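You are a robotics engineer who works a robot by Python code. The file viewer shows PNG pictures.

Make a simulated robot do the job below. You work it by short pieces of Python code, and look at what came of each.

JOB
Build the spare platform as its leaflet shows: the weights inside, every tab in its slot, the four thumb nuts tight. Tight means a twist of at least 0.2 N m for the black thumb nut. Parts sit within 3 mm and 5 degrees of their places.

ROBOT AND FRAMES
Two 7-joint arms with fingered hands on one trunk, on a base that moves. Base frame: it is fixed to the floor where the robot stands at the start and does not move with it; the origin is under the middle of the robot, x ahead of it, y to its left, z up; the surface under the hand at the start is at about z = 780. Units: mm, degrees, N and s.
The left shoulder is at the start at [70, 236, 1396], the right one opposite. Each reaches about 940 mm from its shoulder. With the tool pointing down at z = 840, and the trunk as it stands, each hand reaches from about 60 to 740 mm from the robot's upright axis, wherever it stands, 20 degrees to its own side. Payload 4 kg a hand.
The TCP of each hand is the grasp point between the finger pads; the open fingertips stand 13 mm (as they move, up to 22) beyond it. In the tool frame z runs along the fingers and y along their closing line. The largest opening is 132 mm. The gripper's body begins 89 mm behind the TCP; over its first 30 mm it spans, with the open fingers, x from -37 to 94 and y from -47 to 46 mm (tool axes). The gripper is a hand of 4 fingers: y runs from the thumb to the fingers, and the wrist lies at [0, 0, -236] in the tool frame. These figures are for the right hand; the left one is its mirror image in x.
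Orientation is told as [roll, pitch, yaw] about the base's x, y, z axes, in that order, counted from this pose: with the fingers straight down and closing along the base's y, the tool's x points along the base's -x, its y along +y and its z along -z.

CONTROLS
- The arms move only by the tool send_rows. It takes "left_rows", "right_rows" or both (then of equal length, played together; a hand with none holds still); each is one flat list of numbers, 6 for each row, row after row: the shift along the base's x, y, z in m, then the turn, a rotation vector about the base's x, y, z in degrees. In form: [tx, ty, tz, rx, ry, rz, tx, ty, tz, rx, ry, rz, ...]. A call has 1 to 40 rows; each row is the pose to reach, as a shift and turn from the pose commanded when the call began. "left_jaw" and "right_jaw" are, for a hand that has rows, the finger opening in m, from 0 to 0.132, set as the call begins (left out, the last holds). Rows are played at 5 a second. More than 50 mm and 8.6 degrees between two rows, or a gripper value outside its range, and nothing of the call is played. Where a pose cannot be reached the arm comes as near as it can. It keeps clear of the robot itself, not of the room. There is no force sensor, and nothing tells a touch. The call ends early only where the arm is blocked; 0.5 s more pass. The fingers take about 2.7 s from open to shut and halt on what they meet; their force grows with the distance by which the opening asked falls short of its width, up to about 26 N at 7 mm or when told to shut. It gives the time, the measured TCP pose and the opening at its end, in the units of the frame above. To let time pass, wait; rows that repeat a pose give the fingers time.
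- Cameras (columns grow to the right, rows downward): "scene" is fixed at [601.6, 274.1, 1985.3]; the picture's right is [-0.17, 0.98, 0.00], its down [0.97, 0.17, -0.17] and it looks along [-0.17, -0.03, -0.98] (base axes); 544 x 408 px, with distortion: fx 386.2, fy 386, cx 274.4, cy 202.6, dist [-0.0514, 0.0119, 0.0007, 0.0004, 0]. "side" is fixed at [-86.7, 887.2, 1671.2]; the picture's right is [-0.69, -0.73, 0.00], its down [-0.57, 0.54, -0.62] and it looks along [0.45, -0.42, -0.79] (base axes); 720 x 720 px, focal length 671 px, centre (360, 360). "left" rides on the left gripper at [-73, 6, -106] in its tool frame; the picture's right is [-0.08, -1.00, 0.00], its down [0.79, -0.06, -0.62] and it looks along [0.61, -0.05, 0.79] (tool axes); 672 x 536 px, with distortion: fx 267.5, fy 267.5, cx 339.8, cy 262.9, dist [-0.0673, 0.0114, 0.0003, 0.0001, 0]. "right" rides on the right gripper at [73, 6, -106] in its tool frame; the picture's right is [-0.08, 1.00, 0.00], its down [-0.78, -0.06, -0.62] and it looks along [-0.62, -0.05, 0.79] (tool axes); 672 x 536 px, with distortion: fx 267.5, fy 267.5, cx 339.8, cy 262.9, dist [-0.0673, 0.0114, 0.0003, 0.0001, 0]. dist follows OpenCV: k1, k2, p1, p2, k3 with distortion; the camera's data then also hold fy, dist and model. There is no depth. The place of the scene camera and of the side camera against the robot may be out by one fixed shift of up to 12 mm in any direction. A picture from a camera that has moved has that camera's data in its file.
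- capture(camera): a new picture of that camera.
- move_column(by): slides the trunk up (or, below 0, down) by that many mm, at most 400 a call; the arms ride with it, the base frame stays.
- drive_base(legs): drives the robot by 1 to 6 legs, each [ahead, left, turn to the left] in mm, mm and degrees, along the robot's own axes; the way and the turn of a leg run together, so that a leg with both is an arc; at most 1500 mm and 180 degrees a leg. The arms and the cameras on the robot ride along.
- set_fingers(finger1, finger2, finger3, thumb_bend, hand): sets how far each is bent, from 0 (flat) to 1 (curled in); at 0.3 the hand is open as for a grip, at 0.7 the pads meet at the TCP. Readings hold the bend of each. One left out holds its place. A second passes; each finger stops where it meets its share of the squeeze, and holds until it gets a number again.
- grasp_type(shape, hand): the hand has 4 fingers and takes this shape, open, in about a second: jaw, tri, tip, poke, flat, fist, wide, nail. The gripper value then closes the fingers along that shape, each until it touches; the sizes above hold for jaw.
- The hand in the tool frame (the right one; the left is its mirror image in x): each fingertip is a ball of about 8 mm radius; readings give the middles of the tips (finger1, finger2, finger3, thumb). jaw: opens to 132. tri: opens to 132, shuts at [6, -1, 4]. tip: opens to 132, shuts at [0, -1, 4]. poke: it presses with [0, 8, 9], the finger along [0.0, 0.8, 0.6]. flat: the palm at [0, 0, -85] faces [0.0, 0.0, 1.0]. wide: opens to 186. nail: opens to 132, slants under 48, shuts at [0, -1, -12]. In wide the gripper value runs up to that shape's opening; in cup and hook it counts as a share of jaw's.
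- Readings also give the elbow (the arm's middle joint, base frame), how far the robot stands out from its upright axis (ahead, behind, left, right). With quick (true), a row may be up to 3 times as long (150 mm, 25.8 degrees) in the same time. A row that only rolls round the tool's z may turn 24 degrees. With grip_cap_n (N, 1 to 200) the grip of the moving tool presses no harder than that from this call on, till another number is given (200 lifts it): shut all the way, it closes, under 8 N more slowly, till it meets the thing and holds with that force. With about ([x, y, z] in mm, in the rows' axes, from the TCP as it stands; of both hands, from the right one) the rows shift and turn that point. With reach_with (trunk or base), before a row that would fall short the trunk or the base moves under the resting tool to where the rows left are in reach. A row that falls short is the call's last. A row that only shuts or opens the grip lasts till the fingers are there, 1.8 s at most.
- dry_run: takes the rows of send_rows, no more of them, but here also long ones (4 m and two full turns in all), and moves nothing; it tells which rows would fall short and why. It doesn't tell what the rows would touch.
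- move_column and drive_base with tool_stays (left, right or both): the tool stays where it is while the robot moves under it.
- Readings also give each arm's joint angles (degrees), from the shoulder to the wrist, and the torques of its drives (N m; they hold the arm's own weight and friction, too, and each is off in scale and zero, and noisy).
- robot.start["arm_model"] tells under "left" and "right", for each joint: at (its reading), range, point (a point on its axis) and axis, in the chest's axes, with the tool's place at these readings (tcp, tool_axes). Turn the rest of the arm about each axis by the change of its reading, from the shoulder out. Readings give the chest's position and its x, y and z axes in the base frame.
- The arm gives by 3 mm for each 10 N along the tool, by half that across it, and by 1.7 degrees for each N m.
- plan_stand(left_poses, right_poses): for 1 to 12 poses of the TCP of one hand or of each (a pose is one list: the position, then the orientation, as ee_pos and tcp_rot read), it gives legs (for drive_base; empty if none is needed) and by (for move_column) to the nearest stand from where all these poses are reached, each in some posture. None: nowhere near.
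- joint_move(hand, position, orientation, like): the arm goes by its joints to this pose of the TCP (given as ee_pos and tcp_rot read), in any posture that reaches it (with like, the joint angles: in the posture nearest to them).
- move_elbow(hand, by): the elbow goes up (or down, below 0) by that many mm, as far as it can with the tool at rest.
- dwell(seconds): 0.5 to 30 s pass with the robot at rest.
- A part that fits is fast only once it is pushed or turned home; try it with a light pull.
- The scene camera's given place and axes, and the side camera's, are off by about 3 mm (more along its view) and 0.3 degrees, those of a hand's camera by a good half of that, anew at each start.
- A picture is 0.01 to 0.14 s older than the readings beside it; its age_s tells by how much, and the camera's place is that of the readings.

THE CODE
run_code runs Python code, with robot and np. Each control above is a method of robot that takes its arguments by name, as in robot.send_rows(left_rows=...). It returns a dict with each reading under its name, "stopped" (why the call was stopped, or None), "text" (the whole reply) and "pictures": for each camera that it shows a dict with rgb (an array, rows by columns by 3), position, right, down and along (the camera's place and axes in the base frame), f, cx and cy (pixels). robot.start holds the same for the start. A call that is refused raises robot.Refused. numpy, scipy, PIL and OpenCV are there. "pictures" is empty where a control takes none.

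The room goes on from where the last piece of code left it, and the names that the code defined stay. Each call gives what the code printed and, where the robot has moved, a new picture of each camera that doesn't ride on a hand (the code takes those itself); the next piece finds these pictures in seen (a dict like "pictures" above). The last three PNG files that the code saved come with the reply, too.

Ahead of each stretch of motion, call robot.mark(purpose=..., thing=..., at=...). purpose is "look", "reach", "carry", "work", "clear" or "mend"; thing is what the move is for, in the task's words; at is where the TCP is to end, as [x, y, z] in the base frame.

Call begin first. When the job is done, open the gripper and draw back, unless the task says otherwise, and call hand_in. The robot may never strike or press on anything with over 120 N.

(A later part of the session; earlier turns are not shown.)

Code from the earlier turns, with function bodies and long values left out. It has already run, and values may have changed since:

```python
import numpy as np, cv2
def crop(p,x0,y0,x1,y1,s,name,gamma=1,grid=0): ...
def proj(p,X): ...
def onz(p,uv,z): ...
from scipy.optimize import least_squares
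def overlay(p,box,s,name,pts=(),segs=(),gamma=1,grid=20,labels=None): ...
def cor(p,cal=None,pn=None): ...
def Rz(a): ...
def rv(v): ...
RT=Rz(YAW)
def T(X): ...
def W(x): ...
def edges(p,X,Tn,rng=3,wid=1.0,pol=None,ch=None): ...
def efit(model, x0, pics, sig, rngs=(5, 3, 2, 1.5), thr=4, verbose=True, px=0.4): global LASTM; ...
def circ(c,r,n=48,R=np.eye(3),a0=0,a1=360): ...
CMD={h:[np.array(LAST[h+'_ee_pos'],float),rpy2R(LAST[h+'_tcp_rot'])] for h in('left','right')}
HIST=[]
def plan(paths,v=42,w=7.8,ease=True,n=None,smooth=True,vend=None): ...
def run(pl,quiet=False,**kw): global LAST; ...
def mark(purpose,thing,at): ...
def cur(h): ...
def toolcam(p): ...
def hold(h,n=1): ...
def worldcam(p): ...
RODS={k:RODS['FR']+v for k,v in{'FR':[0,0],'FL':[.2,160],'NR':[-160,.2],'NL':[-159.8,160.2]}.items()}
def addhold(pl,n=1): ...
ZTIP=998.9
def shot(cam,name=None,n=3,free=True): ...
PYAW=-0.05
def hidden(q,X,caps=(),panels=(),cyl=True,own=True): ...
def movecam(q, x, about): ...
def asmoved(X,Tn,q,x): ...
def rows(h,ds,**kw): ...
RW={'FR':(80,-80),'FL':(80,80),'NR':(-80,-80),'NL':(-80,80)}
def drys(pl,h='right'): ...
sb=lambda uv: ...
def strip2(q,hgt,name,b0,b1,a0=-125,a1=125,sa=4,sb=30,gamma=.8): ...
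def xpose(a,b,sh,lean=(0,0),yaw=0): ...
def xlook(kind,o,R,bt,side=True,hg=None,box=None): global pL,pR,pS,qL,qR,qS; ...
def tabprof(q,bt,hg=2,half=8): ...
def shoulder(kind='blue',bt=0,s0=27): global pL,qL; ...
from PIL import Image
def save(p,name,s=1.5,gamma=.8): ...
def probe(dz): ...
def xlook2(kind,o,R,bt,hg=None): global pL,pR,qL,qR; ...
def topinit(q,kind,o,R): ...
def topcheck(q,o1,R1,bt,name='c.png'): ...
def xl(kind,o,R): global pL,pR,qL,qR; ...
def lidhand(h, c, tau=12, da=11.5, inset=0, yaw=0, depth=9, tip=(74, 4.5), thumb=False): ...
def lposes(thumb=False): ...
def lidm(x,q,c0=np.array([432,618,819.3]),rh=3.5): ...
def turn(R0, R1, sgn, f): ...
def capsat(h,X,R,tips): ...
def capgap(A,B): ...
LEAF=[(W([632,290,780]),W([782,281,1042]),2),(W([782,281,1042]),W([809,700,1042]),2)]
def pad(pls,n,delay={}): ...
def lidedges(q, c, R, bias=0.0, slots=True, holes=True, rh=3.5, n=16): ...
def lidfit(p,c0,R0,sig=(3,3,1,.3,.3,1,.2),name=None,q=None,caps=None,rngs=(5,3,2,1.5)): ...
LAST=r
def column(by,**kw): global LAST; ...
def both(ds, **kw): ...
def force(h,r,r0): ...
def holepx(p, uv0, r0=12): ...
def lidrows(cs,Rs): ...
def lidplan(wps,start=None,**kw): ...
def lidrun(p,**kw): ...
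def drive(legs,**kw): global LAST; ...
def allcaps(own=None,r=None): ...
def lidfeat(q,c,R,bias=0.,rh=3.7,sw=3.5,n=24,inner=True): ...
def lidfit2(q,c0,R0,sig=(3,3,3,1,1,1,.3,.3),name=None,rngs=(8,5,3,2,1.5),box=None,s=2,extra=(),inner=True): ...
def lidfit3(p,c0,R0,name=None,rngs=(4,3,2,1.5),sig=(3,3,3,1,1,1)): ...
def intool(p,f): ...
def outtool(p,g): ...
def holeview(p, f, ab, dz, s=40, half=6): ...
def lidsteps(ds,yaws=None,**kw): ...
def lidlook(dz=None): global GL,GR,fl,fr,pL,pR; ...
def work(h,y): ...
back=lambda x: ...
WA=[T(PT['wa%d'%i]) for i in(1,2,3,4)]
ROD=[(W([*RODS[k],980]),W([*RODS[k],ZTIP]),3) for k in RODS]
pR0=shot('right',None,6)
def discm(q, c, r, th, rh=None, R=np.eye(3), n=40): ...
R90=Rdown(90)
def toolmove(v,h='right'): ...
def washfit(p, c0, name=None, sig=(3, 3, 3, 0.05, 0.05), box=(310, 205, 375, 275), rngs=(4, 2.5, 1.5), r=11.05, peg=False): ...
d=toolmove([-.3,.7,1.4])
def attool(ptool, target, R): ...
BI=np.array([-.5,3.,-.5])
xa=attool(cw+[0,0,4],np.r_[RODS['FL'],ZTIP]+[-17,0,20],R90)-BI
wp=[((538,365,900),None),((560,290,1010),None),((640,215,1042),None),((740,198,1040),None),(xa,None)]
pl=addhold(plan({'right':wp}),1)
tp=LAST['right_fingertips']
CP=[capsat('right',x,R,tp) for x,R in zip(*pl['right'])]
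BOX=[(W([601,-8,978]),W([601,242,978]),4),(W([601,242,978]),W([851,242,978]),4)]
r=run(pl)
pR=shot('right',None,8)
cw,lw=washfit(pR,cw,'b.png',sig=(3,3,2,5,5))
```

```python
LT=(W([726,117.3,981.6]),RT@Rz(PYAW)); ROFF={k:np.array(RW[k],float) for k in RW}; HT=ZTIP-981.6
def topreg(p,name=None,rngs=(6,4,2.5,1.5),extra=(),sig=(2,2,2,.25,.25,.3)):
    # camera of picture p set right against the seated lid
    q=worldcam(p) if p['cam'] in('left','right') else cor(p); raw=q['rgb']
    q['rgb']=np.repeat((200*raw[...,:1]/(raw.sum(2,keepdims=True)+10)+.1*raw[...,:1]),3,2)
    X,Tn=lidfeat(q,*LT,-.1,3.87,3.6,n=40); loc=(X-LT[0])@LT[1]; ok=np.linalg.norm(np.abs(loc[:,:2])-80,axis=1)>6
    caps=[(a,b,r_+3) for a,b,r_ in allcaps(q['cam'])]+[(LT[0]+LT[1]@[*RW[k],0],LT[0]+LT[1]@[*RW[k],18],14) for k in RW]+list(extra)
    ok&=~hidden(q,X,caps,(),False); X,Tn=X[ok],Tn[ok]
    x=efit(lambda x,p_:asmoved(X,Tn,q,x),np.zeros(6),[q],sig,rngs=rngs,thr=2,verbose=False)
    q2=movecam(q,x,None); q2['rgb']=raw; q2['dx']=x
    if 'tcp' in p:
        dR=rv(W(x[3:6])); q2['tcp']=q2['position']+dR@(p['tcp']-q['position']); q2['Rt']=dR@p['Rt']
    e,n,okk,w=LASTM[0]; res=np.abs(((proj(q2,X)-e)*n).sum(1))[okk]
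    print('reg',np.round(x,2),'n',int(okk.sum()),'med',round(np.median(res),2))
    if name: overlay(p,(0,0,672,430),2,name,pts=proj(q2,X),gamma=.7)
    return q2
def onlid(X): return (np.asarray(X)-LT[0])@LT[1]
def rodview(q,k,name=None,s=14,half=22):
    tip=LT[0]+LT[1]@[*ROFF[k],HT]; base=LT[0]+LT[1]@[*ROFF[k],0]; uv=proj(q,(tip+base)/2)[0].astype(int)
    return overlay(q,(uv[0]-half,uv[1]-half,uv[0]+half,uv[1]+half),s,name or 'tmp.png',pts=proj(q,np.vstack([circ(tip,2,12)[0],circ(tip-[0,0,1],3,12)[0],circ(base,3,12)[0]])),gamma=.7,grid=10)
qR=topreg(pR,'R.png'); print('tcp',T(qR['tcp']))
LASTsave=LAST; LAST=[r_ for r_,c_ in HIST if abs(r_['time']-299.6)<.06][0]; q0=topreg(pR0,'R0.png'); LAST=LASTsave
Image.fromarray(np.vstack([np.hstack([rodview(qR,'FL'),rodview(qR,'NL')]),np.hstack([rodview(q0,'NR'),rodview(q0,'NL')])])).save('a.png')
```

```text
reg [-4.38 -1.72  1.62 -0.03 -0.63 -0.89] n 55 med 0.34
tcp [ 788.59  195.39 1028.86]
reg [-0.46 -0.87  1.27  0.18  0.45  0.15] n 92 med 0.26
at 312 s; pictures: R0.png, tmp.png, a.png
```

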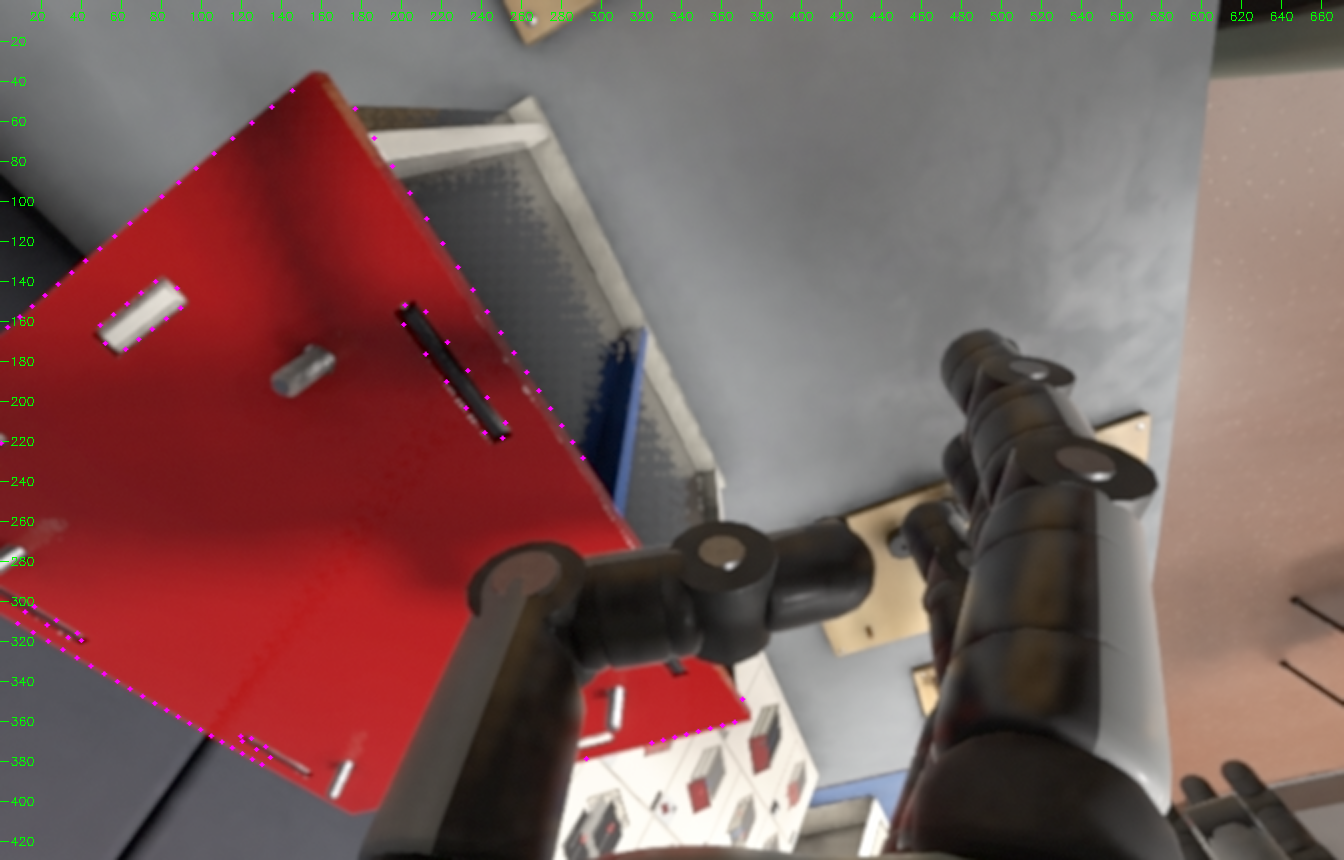

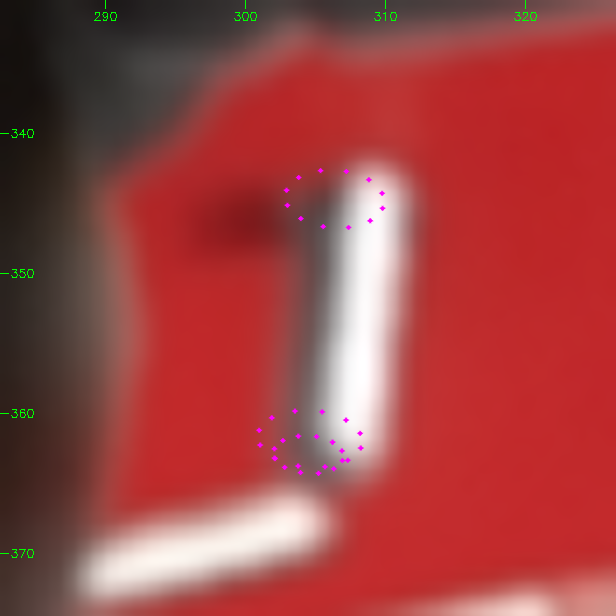

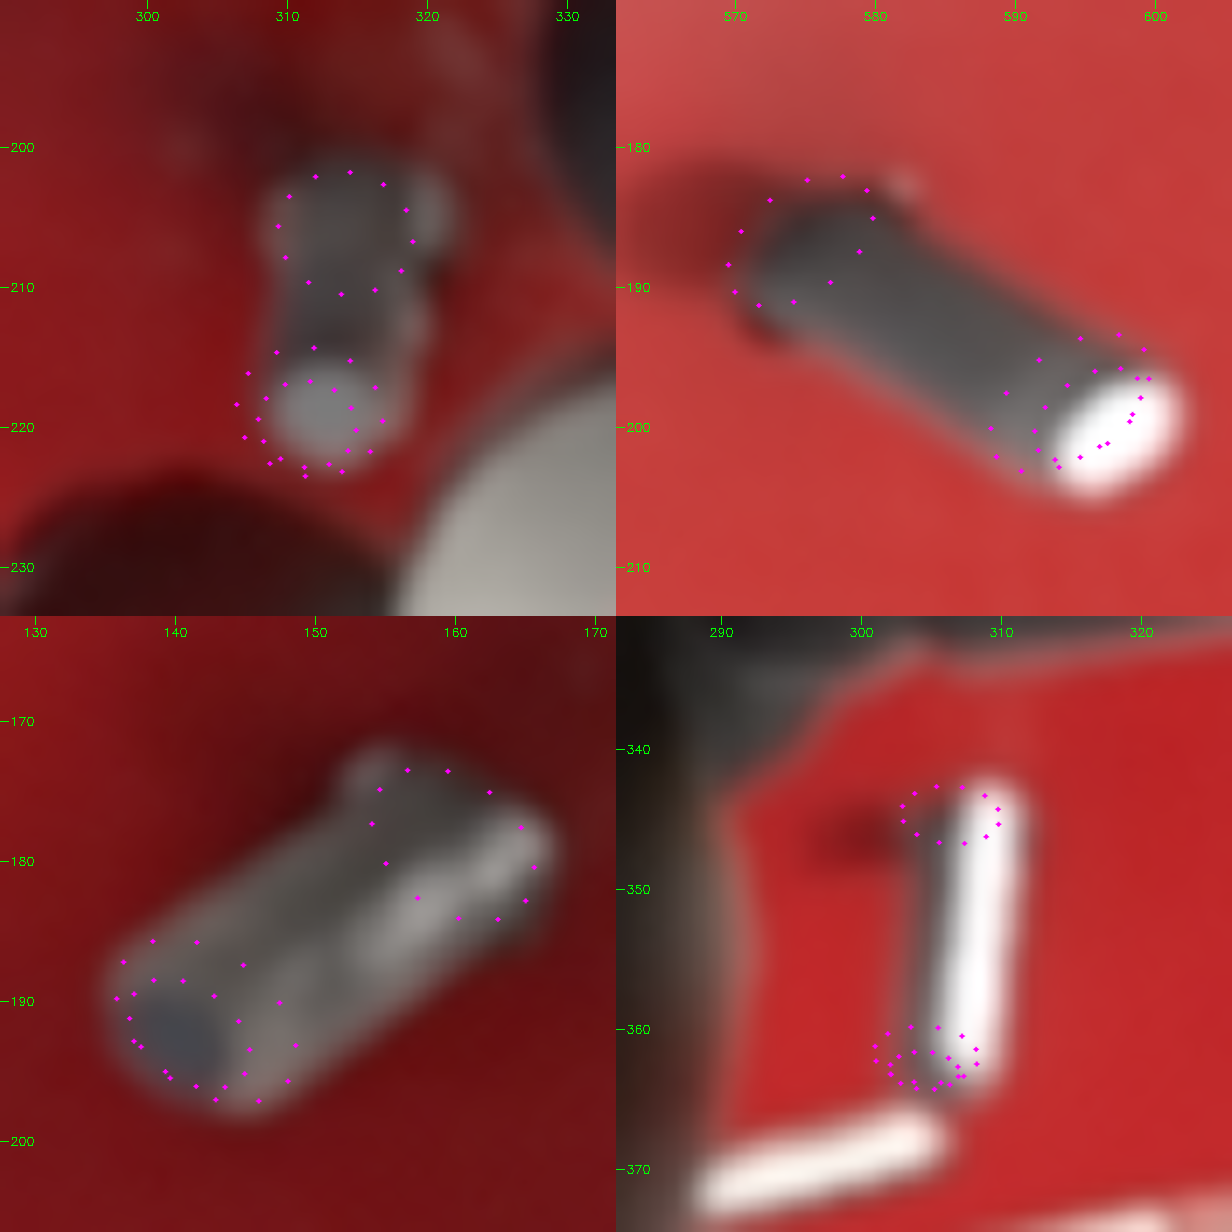

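```python
qR=topreg(pR,'R.png',sig=(2,2,2,.12,.12,.15)); print('tcp',T(qR['tcp']))
qw=worldcam(pR)
for q in(qR,qw): print('tip FL',onlid(onz(q,[[312.8,218.7]],ZTIP))[0],'NL',onlid(onz(q,[[597.3,200.5]],ZTIP))[0],'tcp',T(q['tcp']))
print('NR',onlid(onz(q0,[[140.2,192.9]],ZTIP))[0])
pS=shot('side',None,8); qS=topreg(pS,rngs=(2,1.5),sig=(.7,.7,.7,.02,.02,.02))
Image.fromarray(np.hstack([rodview(qS,k,s=12,half=14) for k in RW])).save('a.png'); crop(pS,215,110,295,190,12,'S.png',.7,10)
```

```text
reg [-4.17 -1.73  1.51 -0.01 -0.58 -0.87] n 55 med 0.34
tcp [ 788.69  195.4  1028.76]
tip FL [79.16 79.3  17.3 ] NL [-81.63  80.95  17.3 ] tcp [ 788.69  195.4  1028.76]
tip FL [80.58 80.49 17.3 ] NL [-79.83  80.57  17.3 ] tcp [ 790.71  197.26 1027.2 ]
NR [-79.39 -80.    17.3 ]
reg [ 4.32  4.24  0.42 -0.28  0.31 -0.01] n 199 med 0.38
at 312 s; pictures: tmp.png, a.png, S.png
```

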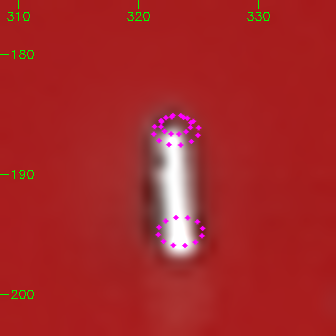

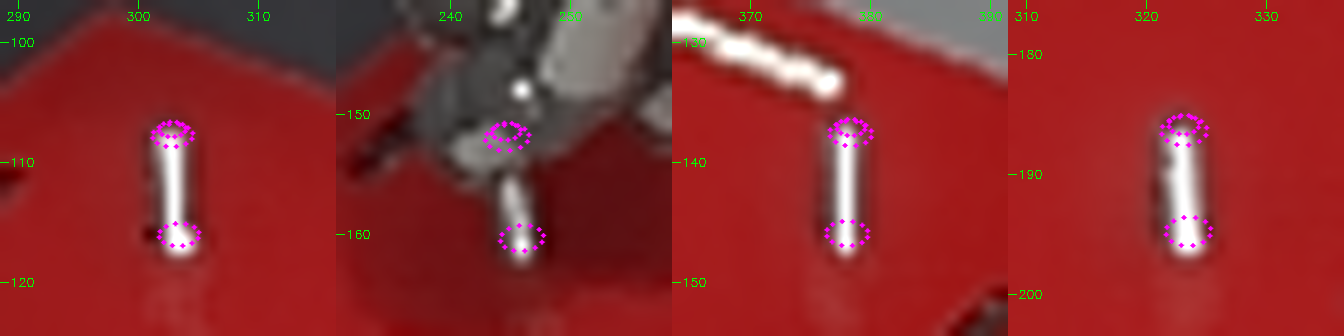

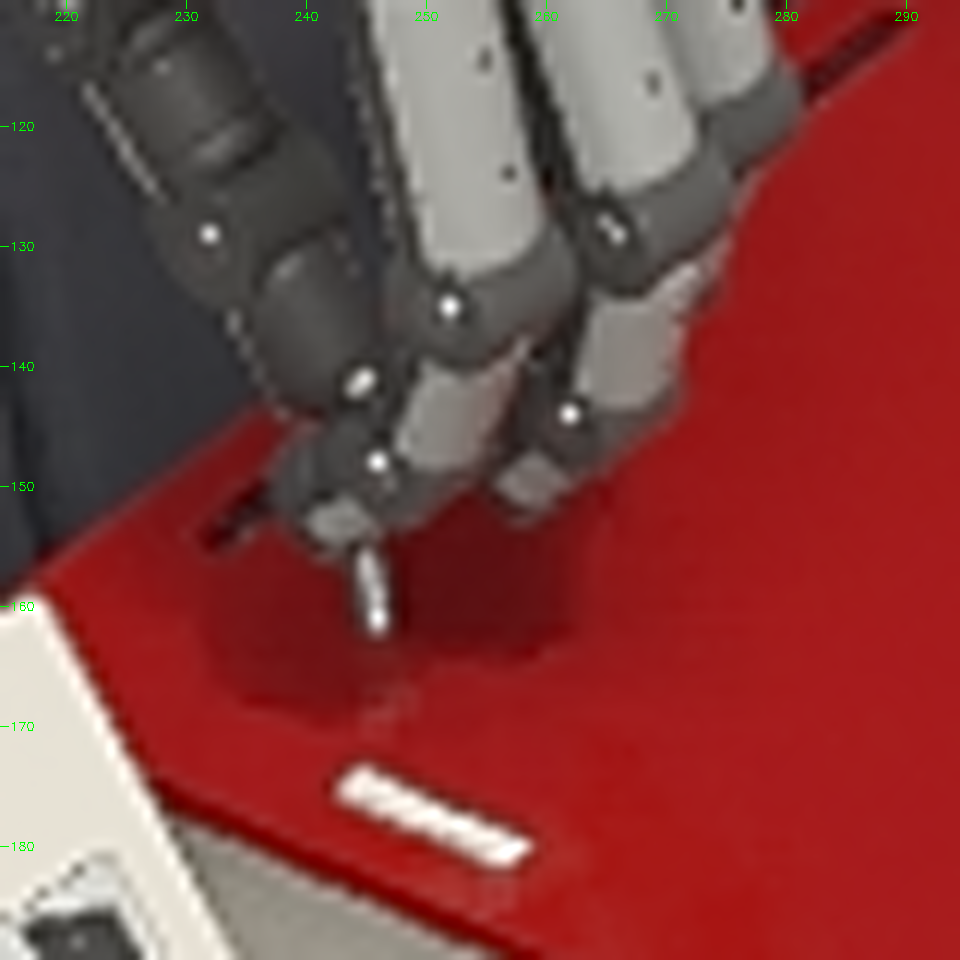

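```python
def efit(model,x0,pics,sig,rngs=(5,3,2,1.5),thr=4,verbose=True,px=.4):
    x0=np.array(x0,float); x=x0.copy(); sig=np.array(sig,float)
    for rg in rngs:
        M=[]
        for p in pics:
            m=model(x,p); e,n,st=edges(p,m[0],m[1],rg,pol=m[2] if len(m)>2 else None); ok=st>thr
            M.append((e,n,ok,np.minimum(1,st/15)))
        c_=1.5 if rg<=2 else rg
        def f(x):
            d=np.concatenate([(((proj(p,model(x,p)[0])-e)*n).sum(1)*w)[ok]/px for p,(e,n,ok,w) in zip(pics,M)])
            return np.r_[np.sign(d)*c_*np.sqrt(np.log1p((d/c_)**2)),(x-x0)/sig]
        s=least_squares(f,x,x_scale=np.minimum(sig,1)); x=s.x
    global LASTM; LASTM=M
    sdv=np.sqrt(np.diag(np.linalg.pinv(s.jac.T@s.jac)))
    if verbose: print('fit',x,'+-',sdv,'n',[int(m[2].sum()) for m in M],'med px',round(np.median(np.abs(s.fun[:-len(x)]))*px,2))
    return x
qR=topreg(pR,'R.png',sig=(1,1,1,.1,.1,.1),rngs=(3,2,1.5))
for q in(qR,qw): print('tip FL',onlid(onz(q,[[312.8,218.7]],ZTIP))[0],'NL',onlid(onz(q,[[597.3,200.5]],ZTIP))[0],'tcp',T(q['tcp']))
X,_=lidfeat(qw,*LT,-.1,3.87,3.6,n=40)
overlay(pR,(170,90,350,280),6,'a.png',pts=proj(qw,X),gamma=.6); overlay(pR,(480,90,672,280),6,'b.png',pts=proj(qw,X),gamma=.6)
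```

```text
reg [-1.4  -0.13 -0.4   0.07  0.01 -0.25] n 52 med 0.39
tip FL [79.4  80.24 17.3 ] NL [-80.66  81.04  17.3 ] tcp [ 789.59  197.23 1026.88]
tip FL [80.58 80.49 17.3 ] NL [-79.83  80.57  17.3 ] tcp [ 790.71  197.26 1027.2 ]
at 312 s; pictures: R.png, a.png, b.png
```

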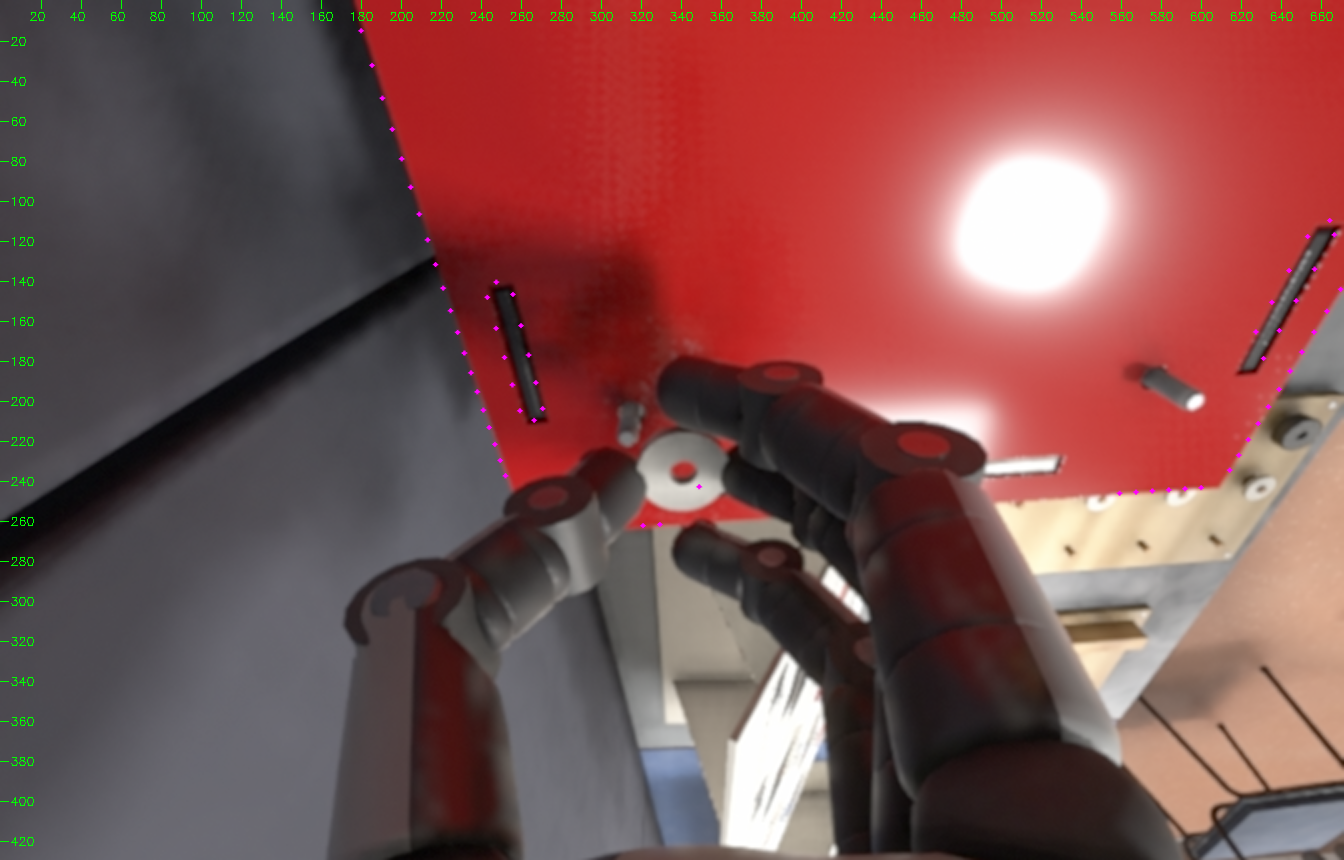

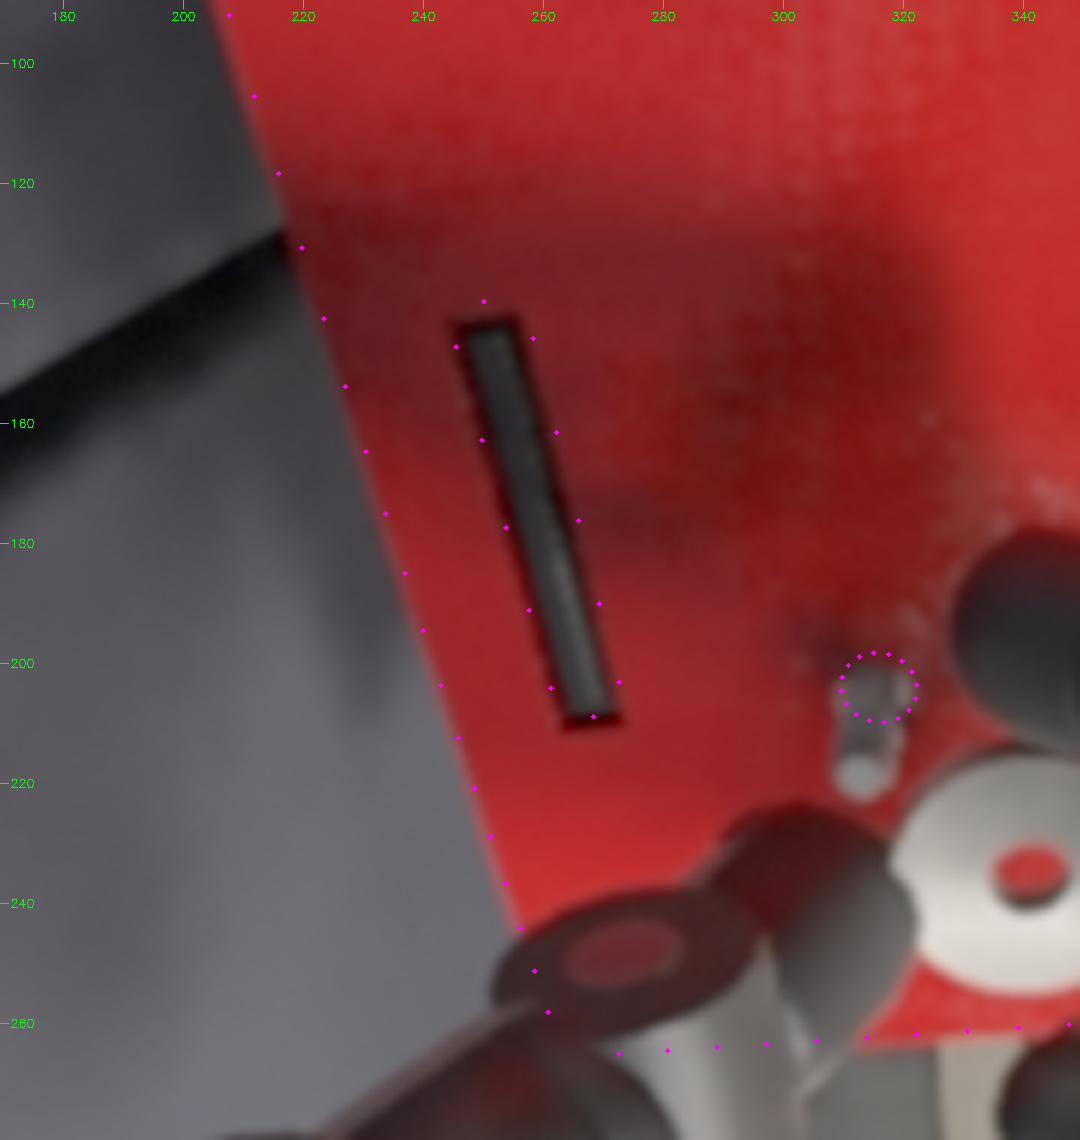

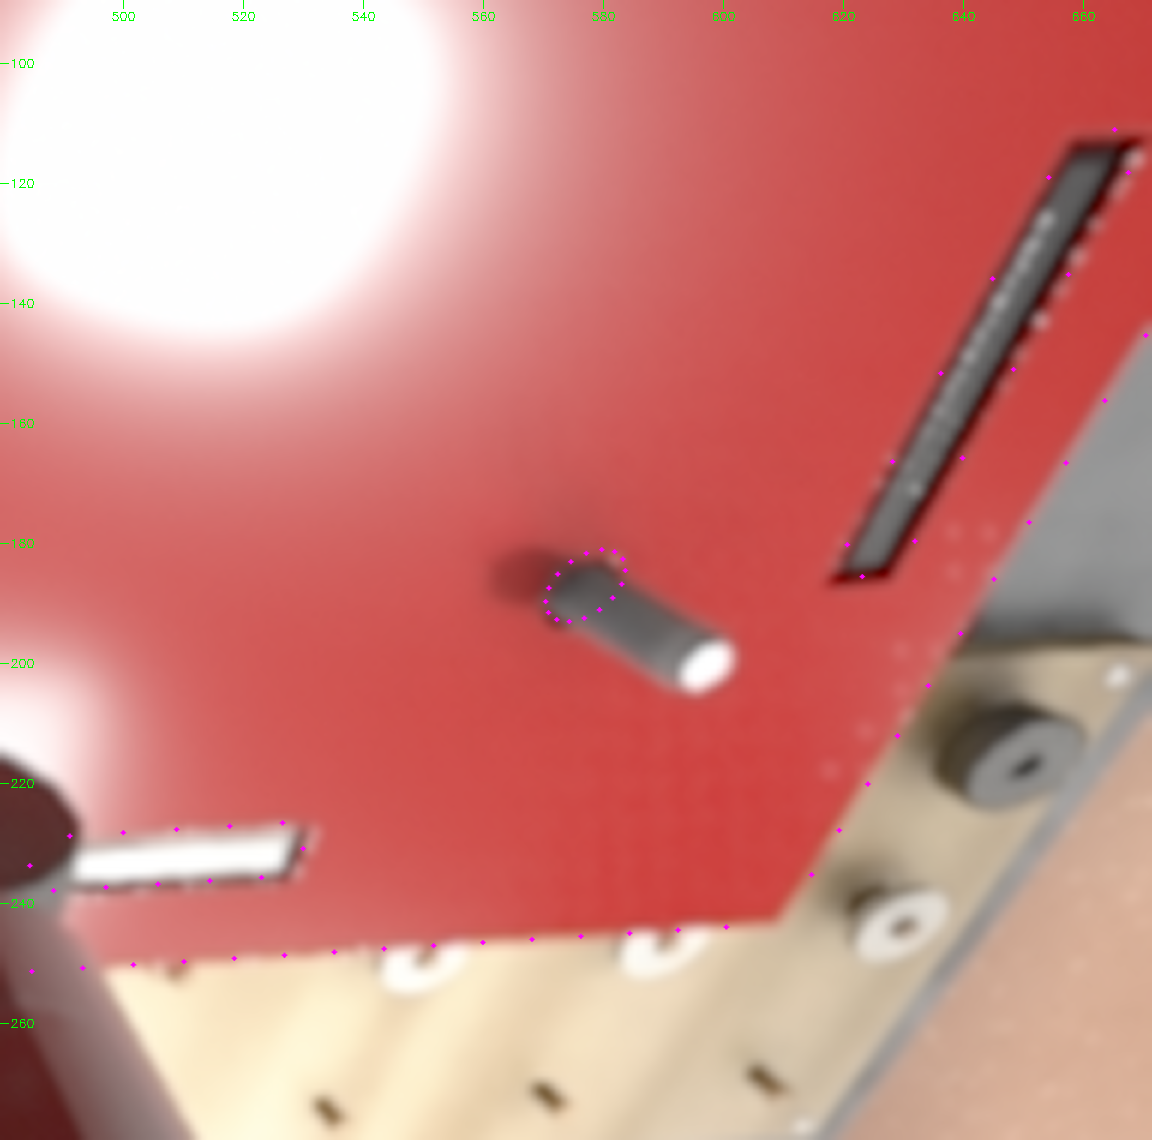

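```python
def topreg(p,name=None,rngs=(3,2,1.5),extra=(),sig=(1,1,1,.1,.1,.1)):
    q=worldcam(p) if p['cam'] in('left','right') else cor(p)
    X,Tn=lidfeat(q,*LT,-.1,3.87,3.45,n=40); loc=(X-LT[0])@LT[1]; ok=np.linalg.norm(np.abs(loc[:,:2])-80,axis=1)>6
    caps=[(a,b,r_+3) for a,b,r_ in allcaps(q['cam'])]+[(LT[0]+LT[1]@[*RW[k],0],LT[0]+LT[1]@[*RW[k],18],14) for k in RW]+list(extra)
    if 'tcp' in p: caps.append((p['tcp']+p['Rt']@[0,0,-3],p['tcp']+p['Rt']@[0,0,8],17))
    ok&=~hidden(q,X,caps,(),False); X,Tn=X[ok],Tn[ok]
    x=efit(lambda x,p_:asmoved(X,Tn,q,x),np.zeros(6),[q],sig,rngs=rngs,thr=2.5,verbose=False)
    q2=movecam(q,x,None); q2['dx']=x
    if 'tcp' in p:
        dR=rv(W(x[3:6])); q2['tcp']=q2['position']+dR@(p['tcp']-q['position']); q2['Rt']=dR@p['Rt']
    e,n,okk,w=LASTM[0]; res=np.abs(((proj(q2,X)-e)*n).sum(1))[okk]
    print('reg',np.round(x,2),'n',int(okk.sum()),'med',round(np.median(res),2), 'tcp',np.round(T(q2['tcp']),2) if 'tcp' in p else '')
    if name: overlay(p,(0,0,672,430),2,name,pts=proj(q2,X),gamma=.7)
    return q2
qR=topreg(pR); tipFL=onz(qR,[[312.8,218.7]],ZTIP)[0]; print(onlid(tipFL),onlid(onz(qR,[[597.3,200.5]],ZTIP))[0]); ROFF['FL']=onlid(tipFL)[:2]
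def tipw(k): return LT[0]+LT[1]@[*ROFF[k],HT]
def gapto(q,ptool,k): return T(tipw(k)-(q['tcp']+q['Rt']@np.asarray(ptool,float)))
d=gapto(qR,cw+[0,0,4],'FL')+[0,0,2.2]; print(d)
r=rows('right',[d*[.3,.3,.15],d*[.7,.7,.4],d*[.95,.95,.7],d*[1,1,.92],d,d])
def through(p,c,gap,name='a.png',s=45,half=7,th=4):
    # view squared up in the plane gap below the part's underside; tool axes: up = +x (toward camera), right = +y
    q=toolcam(p); y,x=np.meshgrid(np.arange(-half,half,1/s),np.arange(half,-half,-1/s))
    uv=proj(q,np.c_[x.ravel()+c[0],y.ravel()+c[1],0*x.ravel()+c[2]+th+gap]).reshape(*x.shape,2).astype(np.float32)
    im=cv2.remap(p['rgb'].astype(np.float32),uv[...,0],uv[...,1],cv2.INTER_CUBIC); im=np.ascontiguousarray((255*np.clip(im/230,0,1)**.7).astype(np.uint8)); c_=half*s
    for r_ in(2,3): cv2.circle(im,(c_,c_),int(r_*s),(0,255,0),1)
    Image.fromarray(im).save(name)
pR=shot('right',None,8); cw,lw=washfit(pR,cw,'b.png',sig=(3,3,.7,3,3)); qR=topreg(pR); g_=gapto(qR,cw+[0,0,4],'FL'); print('to go',g_); through(pR,cw,-g_[2])
```

```text
reg [-0.25 -1.14 -0.61  0.1   0.14 -0.21] n 58 med 0.27 tcp [ 790.48  196.29 1026.7 ]
[80.19 79.23 17.3 ] [-79.99  80.12  17.3 ]
[ 16.05   2.32 -18.05]
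right t 313.9 at [ 805.29  200.78 1009.  ] err [-0.75  2.64  0.64] [ 0.1 -0.2 -0.4] w 9.4
    q [85.0, 13.9, -121.8, 31.8, -66.3, 24.4, -45.4] tau [25.14, 2.39, 3.73, -2.02, -0.08, 0.0, 0.06] elb [ 543.   97. 1409.]
washer in tool [2.21 0.14 3.65] lean [2.4 0.3]
reg [-0.58 -1.01 -0.25  0.07  0.15 -0.29] n 43 med 0.21 tcp [ 805.98  200.49 1007.92]
to go [ 0.44 -1.85 -1.37]
at 314 s; pictures: scene, side, b.png, a.png
```

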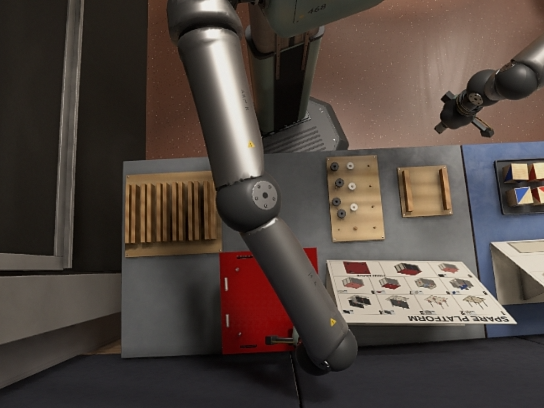

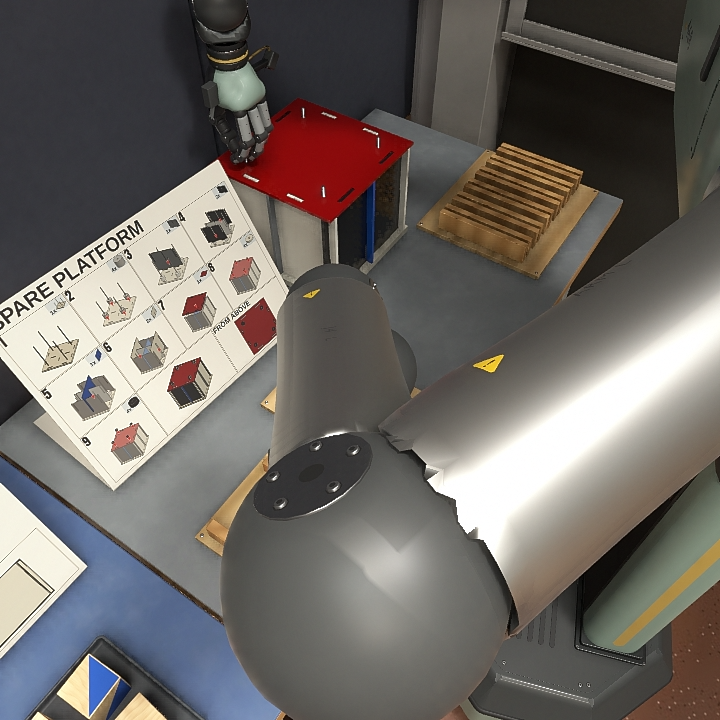

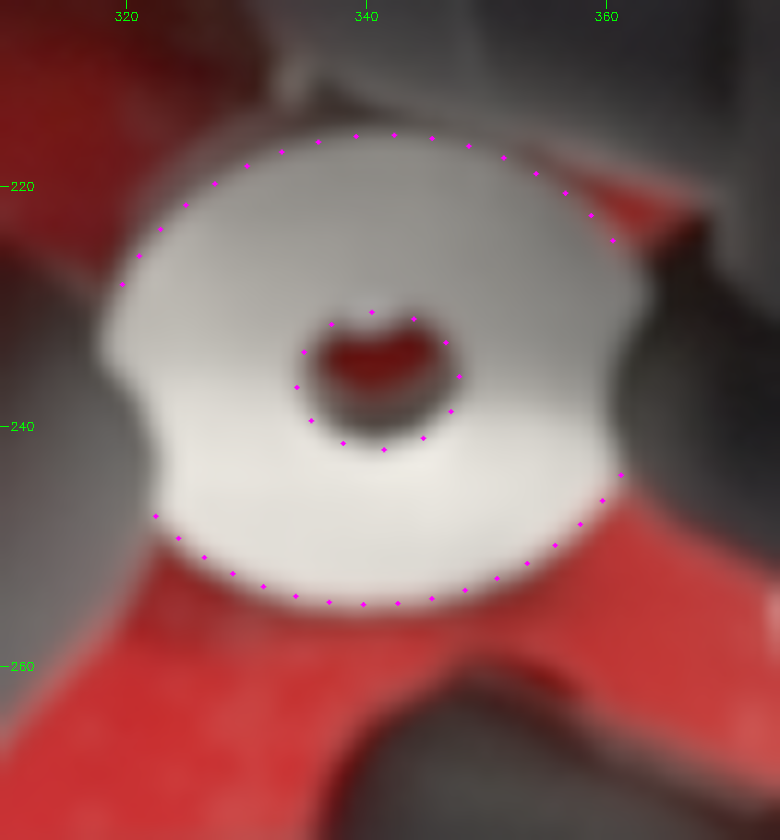

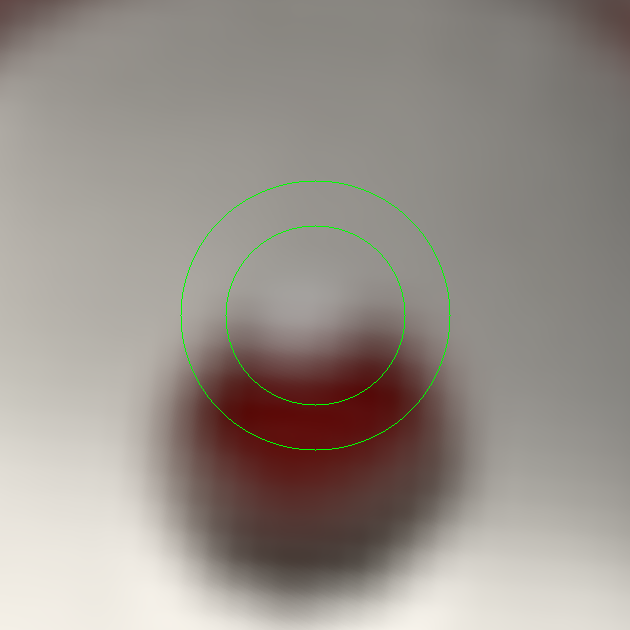

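```python
r=rows('right',[(.25,-1.2,0),(.4,-1.8,0),(.4,-1.8,0)])
pR=shot('right',None,8); cw,lw=washfit(pR,cw,'b.png',sig=(3,3,.5,3,3)); qR=topreg(pR); g_=gapto(qR,cw+[0,0,4],'FL'); print('to go',g_); through(pR,cw,-g_[2])
```

```text
right t 314.7 at [ 805.46  199.71 1010.2 ] err [-0.98  3.38  1.84] [ 0.1 -0.2 -0.4] w 9.4
    q [85.1, 14.5, -121.5, 32.4, -66.4, 24.1, -45.4] tau [24.77, 2.47, 4.2, -1.49, -0.11, -0.01, -0.02] elb [ 540.   90. 1406.]
washer in tool [2.19 0.11 3.69] lean [2.2 0.3]
reg [-0.13 -2.2  -1.16  0.05  0.13 -0.31] n 44 med 0.25 tcp [ 806.29  197.76 1008.87]
to go [ 0.09  0.86 -2.27]
at 315 s; pictures: scene, side, b.png, a.png
```

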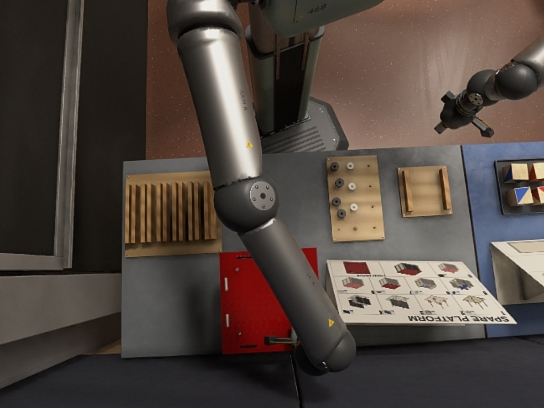

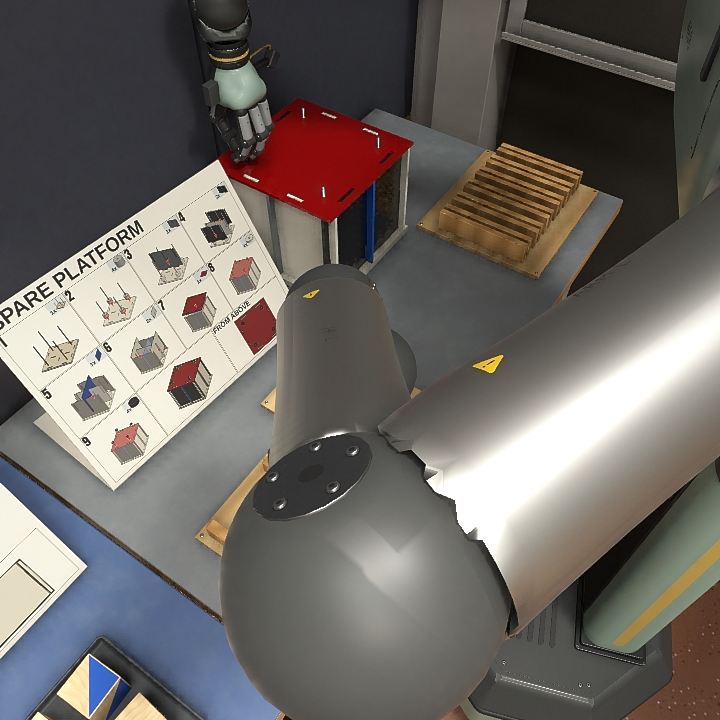

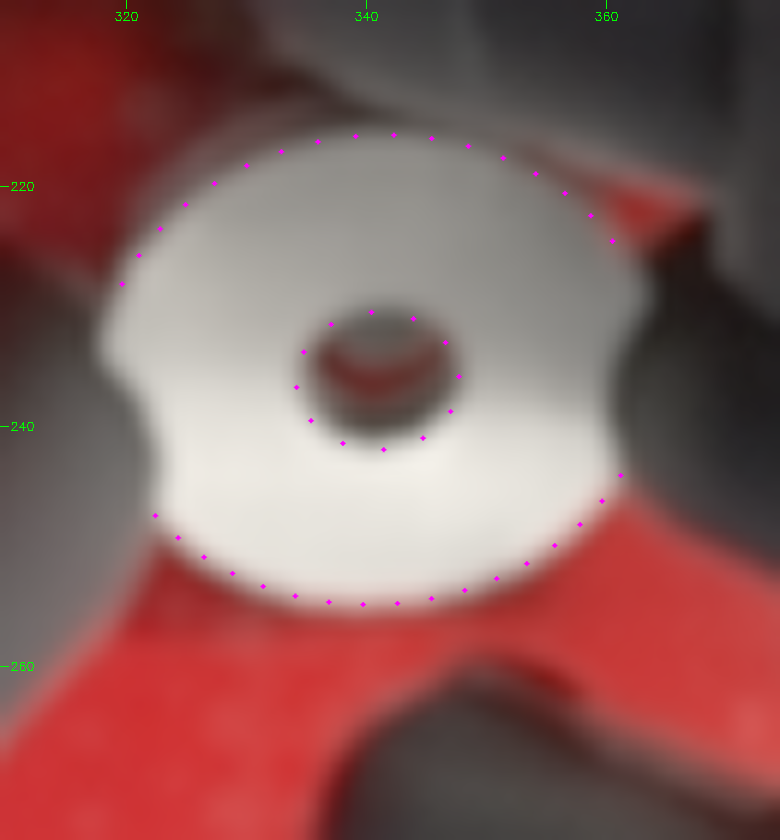

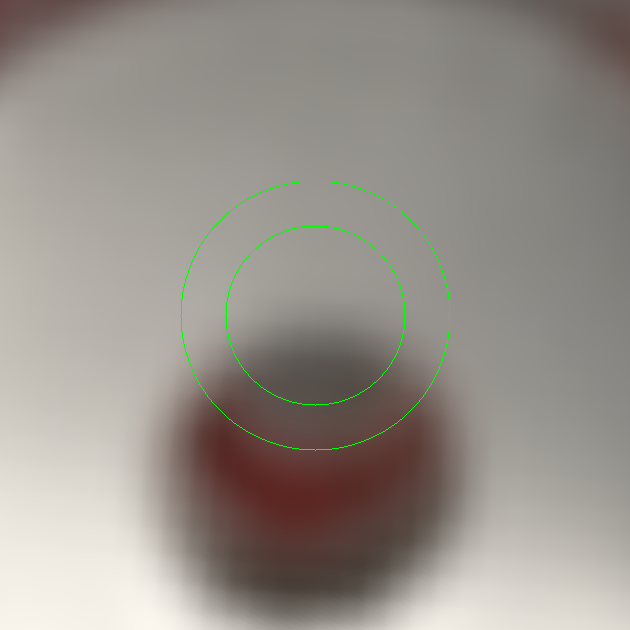

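```python
r=rows('right',[(0,.2,-1),(0,.3,-2.5),(0,.3,-4),(0,.3,-6),(0,.3,-7.5),(0,.3,-7.5)])
pR=shot('right',None,8); cw2,lw=washfit(pR,cw,'b.png',sig=(3,3,1.5,5,5)); qR=topreg(pR); g_=gapto(qR,cw2+[0,0,4],'FL'); print('to go',g_)
```

```text
right t 316.1 at [ 805.46  199.71 1000.9 ] err [-0.98  3.08  0.04] [ 0.1 -0.2 -0.4] w 9.4
    q [84.1, 13.4, -122.3, 30.5, -65.6, 25.0, -45.6] tau [24.75, 2.6, 3.63, -1.96, 0.05, -0.04, 0.04] elb [ 540.   98. 1402.]
washer in tool [2.16 0.05 3.87] lean [ 2.1 -0.5]
reg [-0.08 -1.3  -0.54  0.07  0.14 -0.29] n 45 med 0.2 tcp [ 806.24  198.89 1000.61]
to go [ 0.08 -0.29  6.16]
at 316 s; pictures: scene, side, b.png
```

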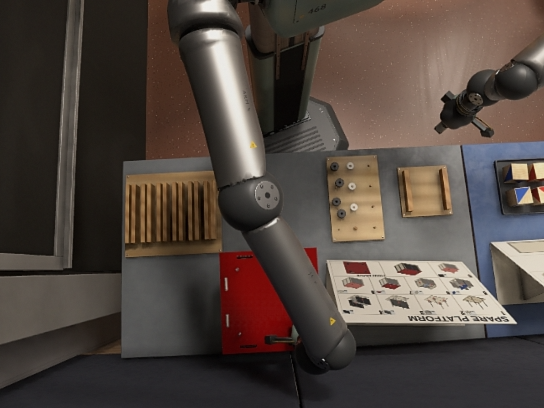

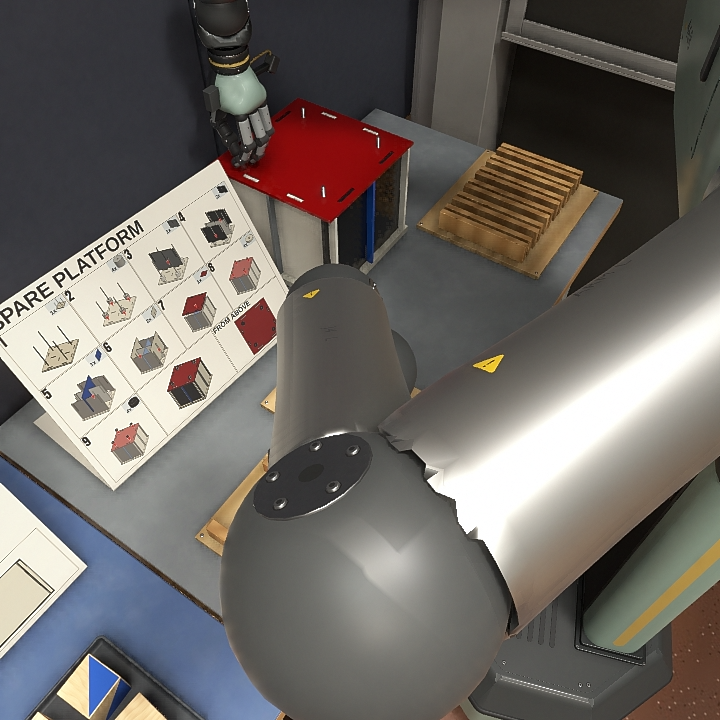

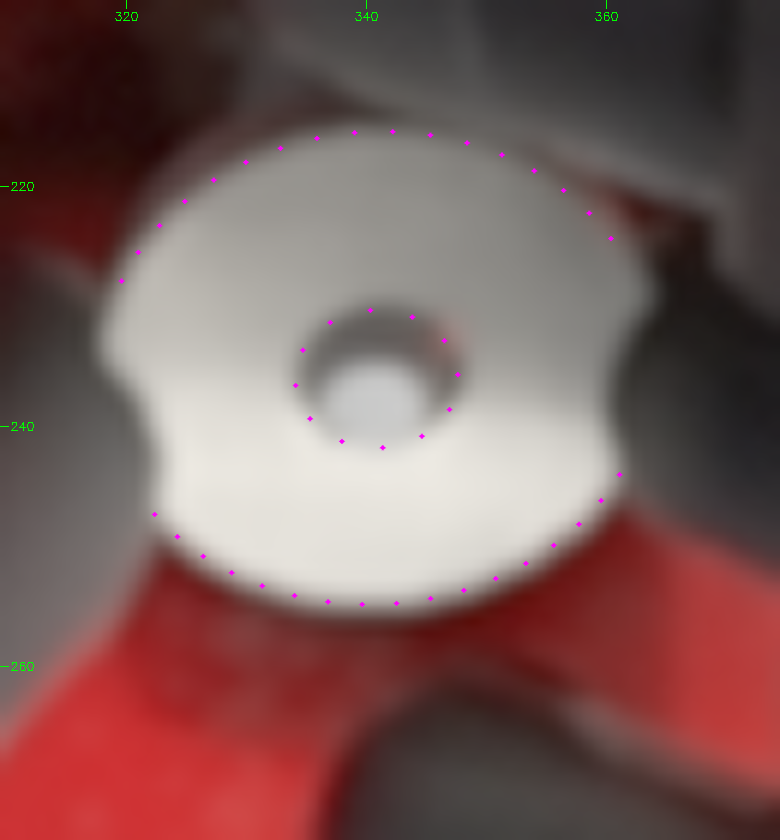

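```python
r=rows('right',[(0,0,-2),(0,0,-4),(0,0,-4.5)],quiet=True)
r=run(hold('right',3),right_jaw=0.034); print(r['right_fingertips'])
pR=shot('right',None,6); crop(pR,290,170,390,280,8,'a.png',.7,20)
def backtotray(k,tg,R1,sg=None):
    c=cur('right'); R0=CMD['right'][1]
    wp=[(c+[0,0,24],None)]
    if k[0]=='F': wp+=[((c[0]-50,c[1]+(8 if k=='FL' else 35),1040),None),((640,215 if k=='FL' else 175,1042),None)]
    elif k=='NR': wp+=[((600,110,1034),None)]
    wp+=[((550,290,1000 if k!='NL' else 1010),None),(tg+[12,-12,70],R1),(tg,R1)]
    return addhold(plan({'right':wp}),1)
def check(pl,tips=None):
    CP=[capsat('right',x,R,LAST['right_fingertips'] if tips is None else tips) for x,R in zip(*pl['right'])]
    print(len(CP),drys(pl),'leaflet',min(round(capgap(LEAF,c_)) for c_ in CP),'box/rods',[round(capgap(ROD+BOX,c_)) for c_ in CP])
tg=WA[2]+[-1.6+1,-2.3,33]
pl=backtotray('FL',tg,R90); check(pl)
```

```text
right t 320.1 at [806.22 198.52 997.2 ] err [-0.23  1.88  0.84] [ 0.1 -0.2 -0.4] w 33.6
    q [83.5, 12.8, -123.1, 29.2, -65.2, 25.9, -45.8] tau [22.86, 1.45, 2.79, -1.5, -0.18, 0.06, -0.03] elb [ 541.  100. 1397.]
[[22.4, 25.0, 5.4], [-0.4, 23.6, 5.1], [-23.3, 25.0, 5.3], [0.4, -26.1, 2.7]]
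16 every row is in reach leaflet 48 box/rods [13, 21, 38, 41, 27, 33, 36, 31, 51, 75, 97, 108, 110, 113, 116, 116]
at 320 s; pictures: scene, side, a.png
```

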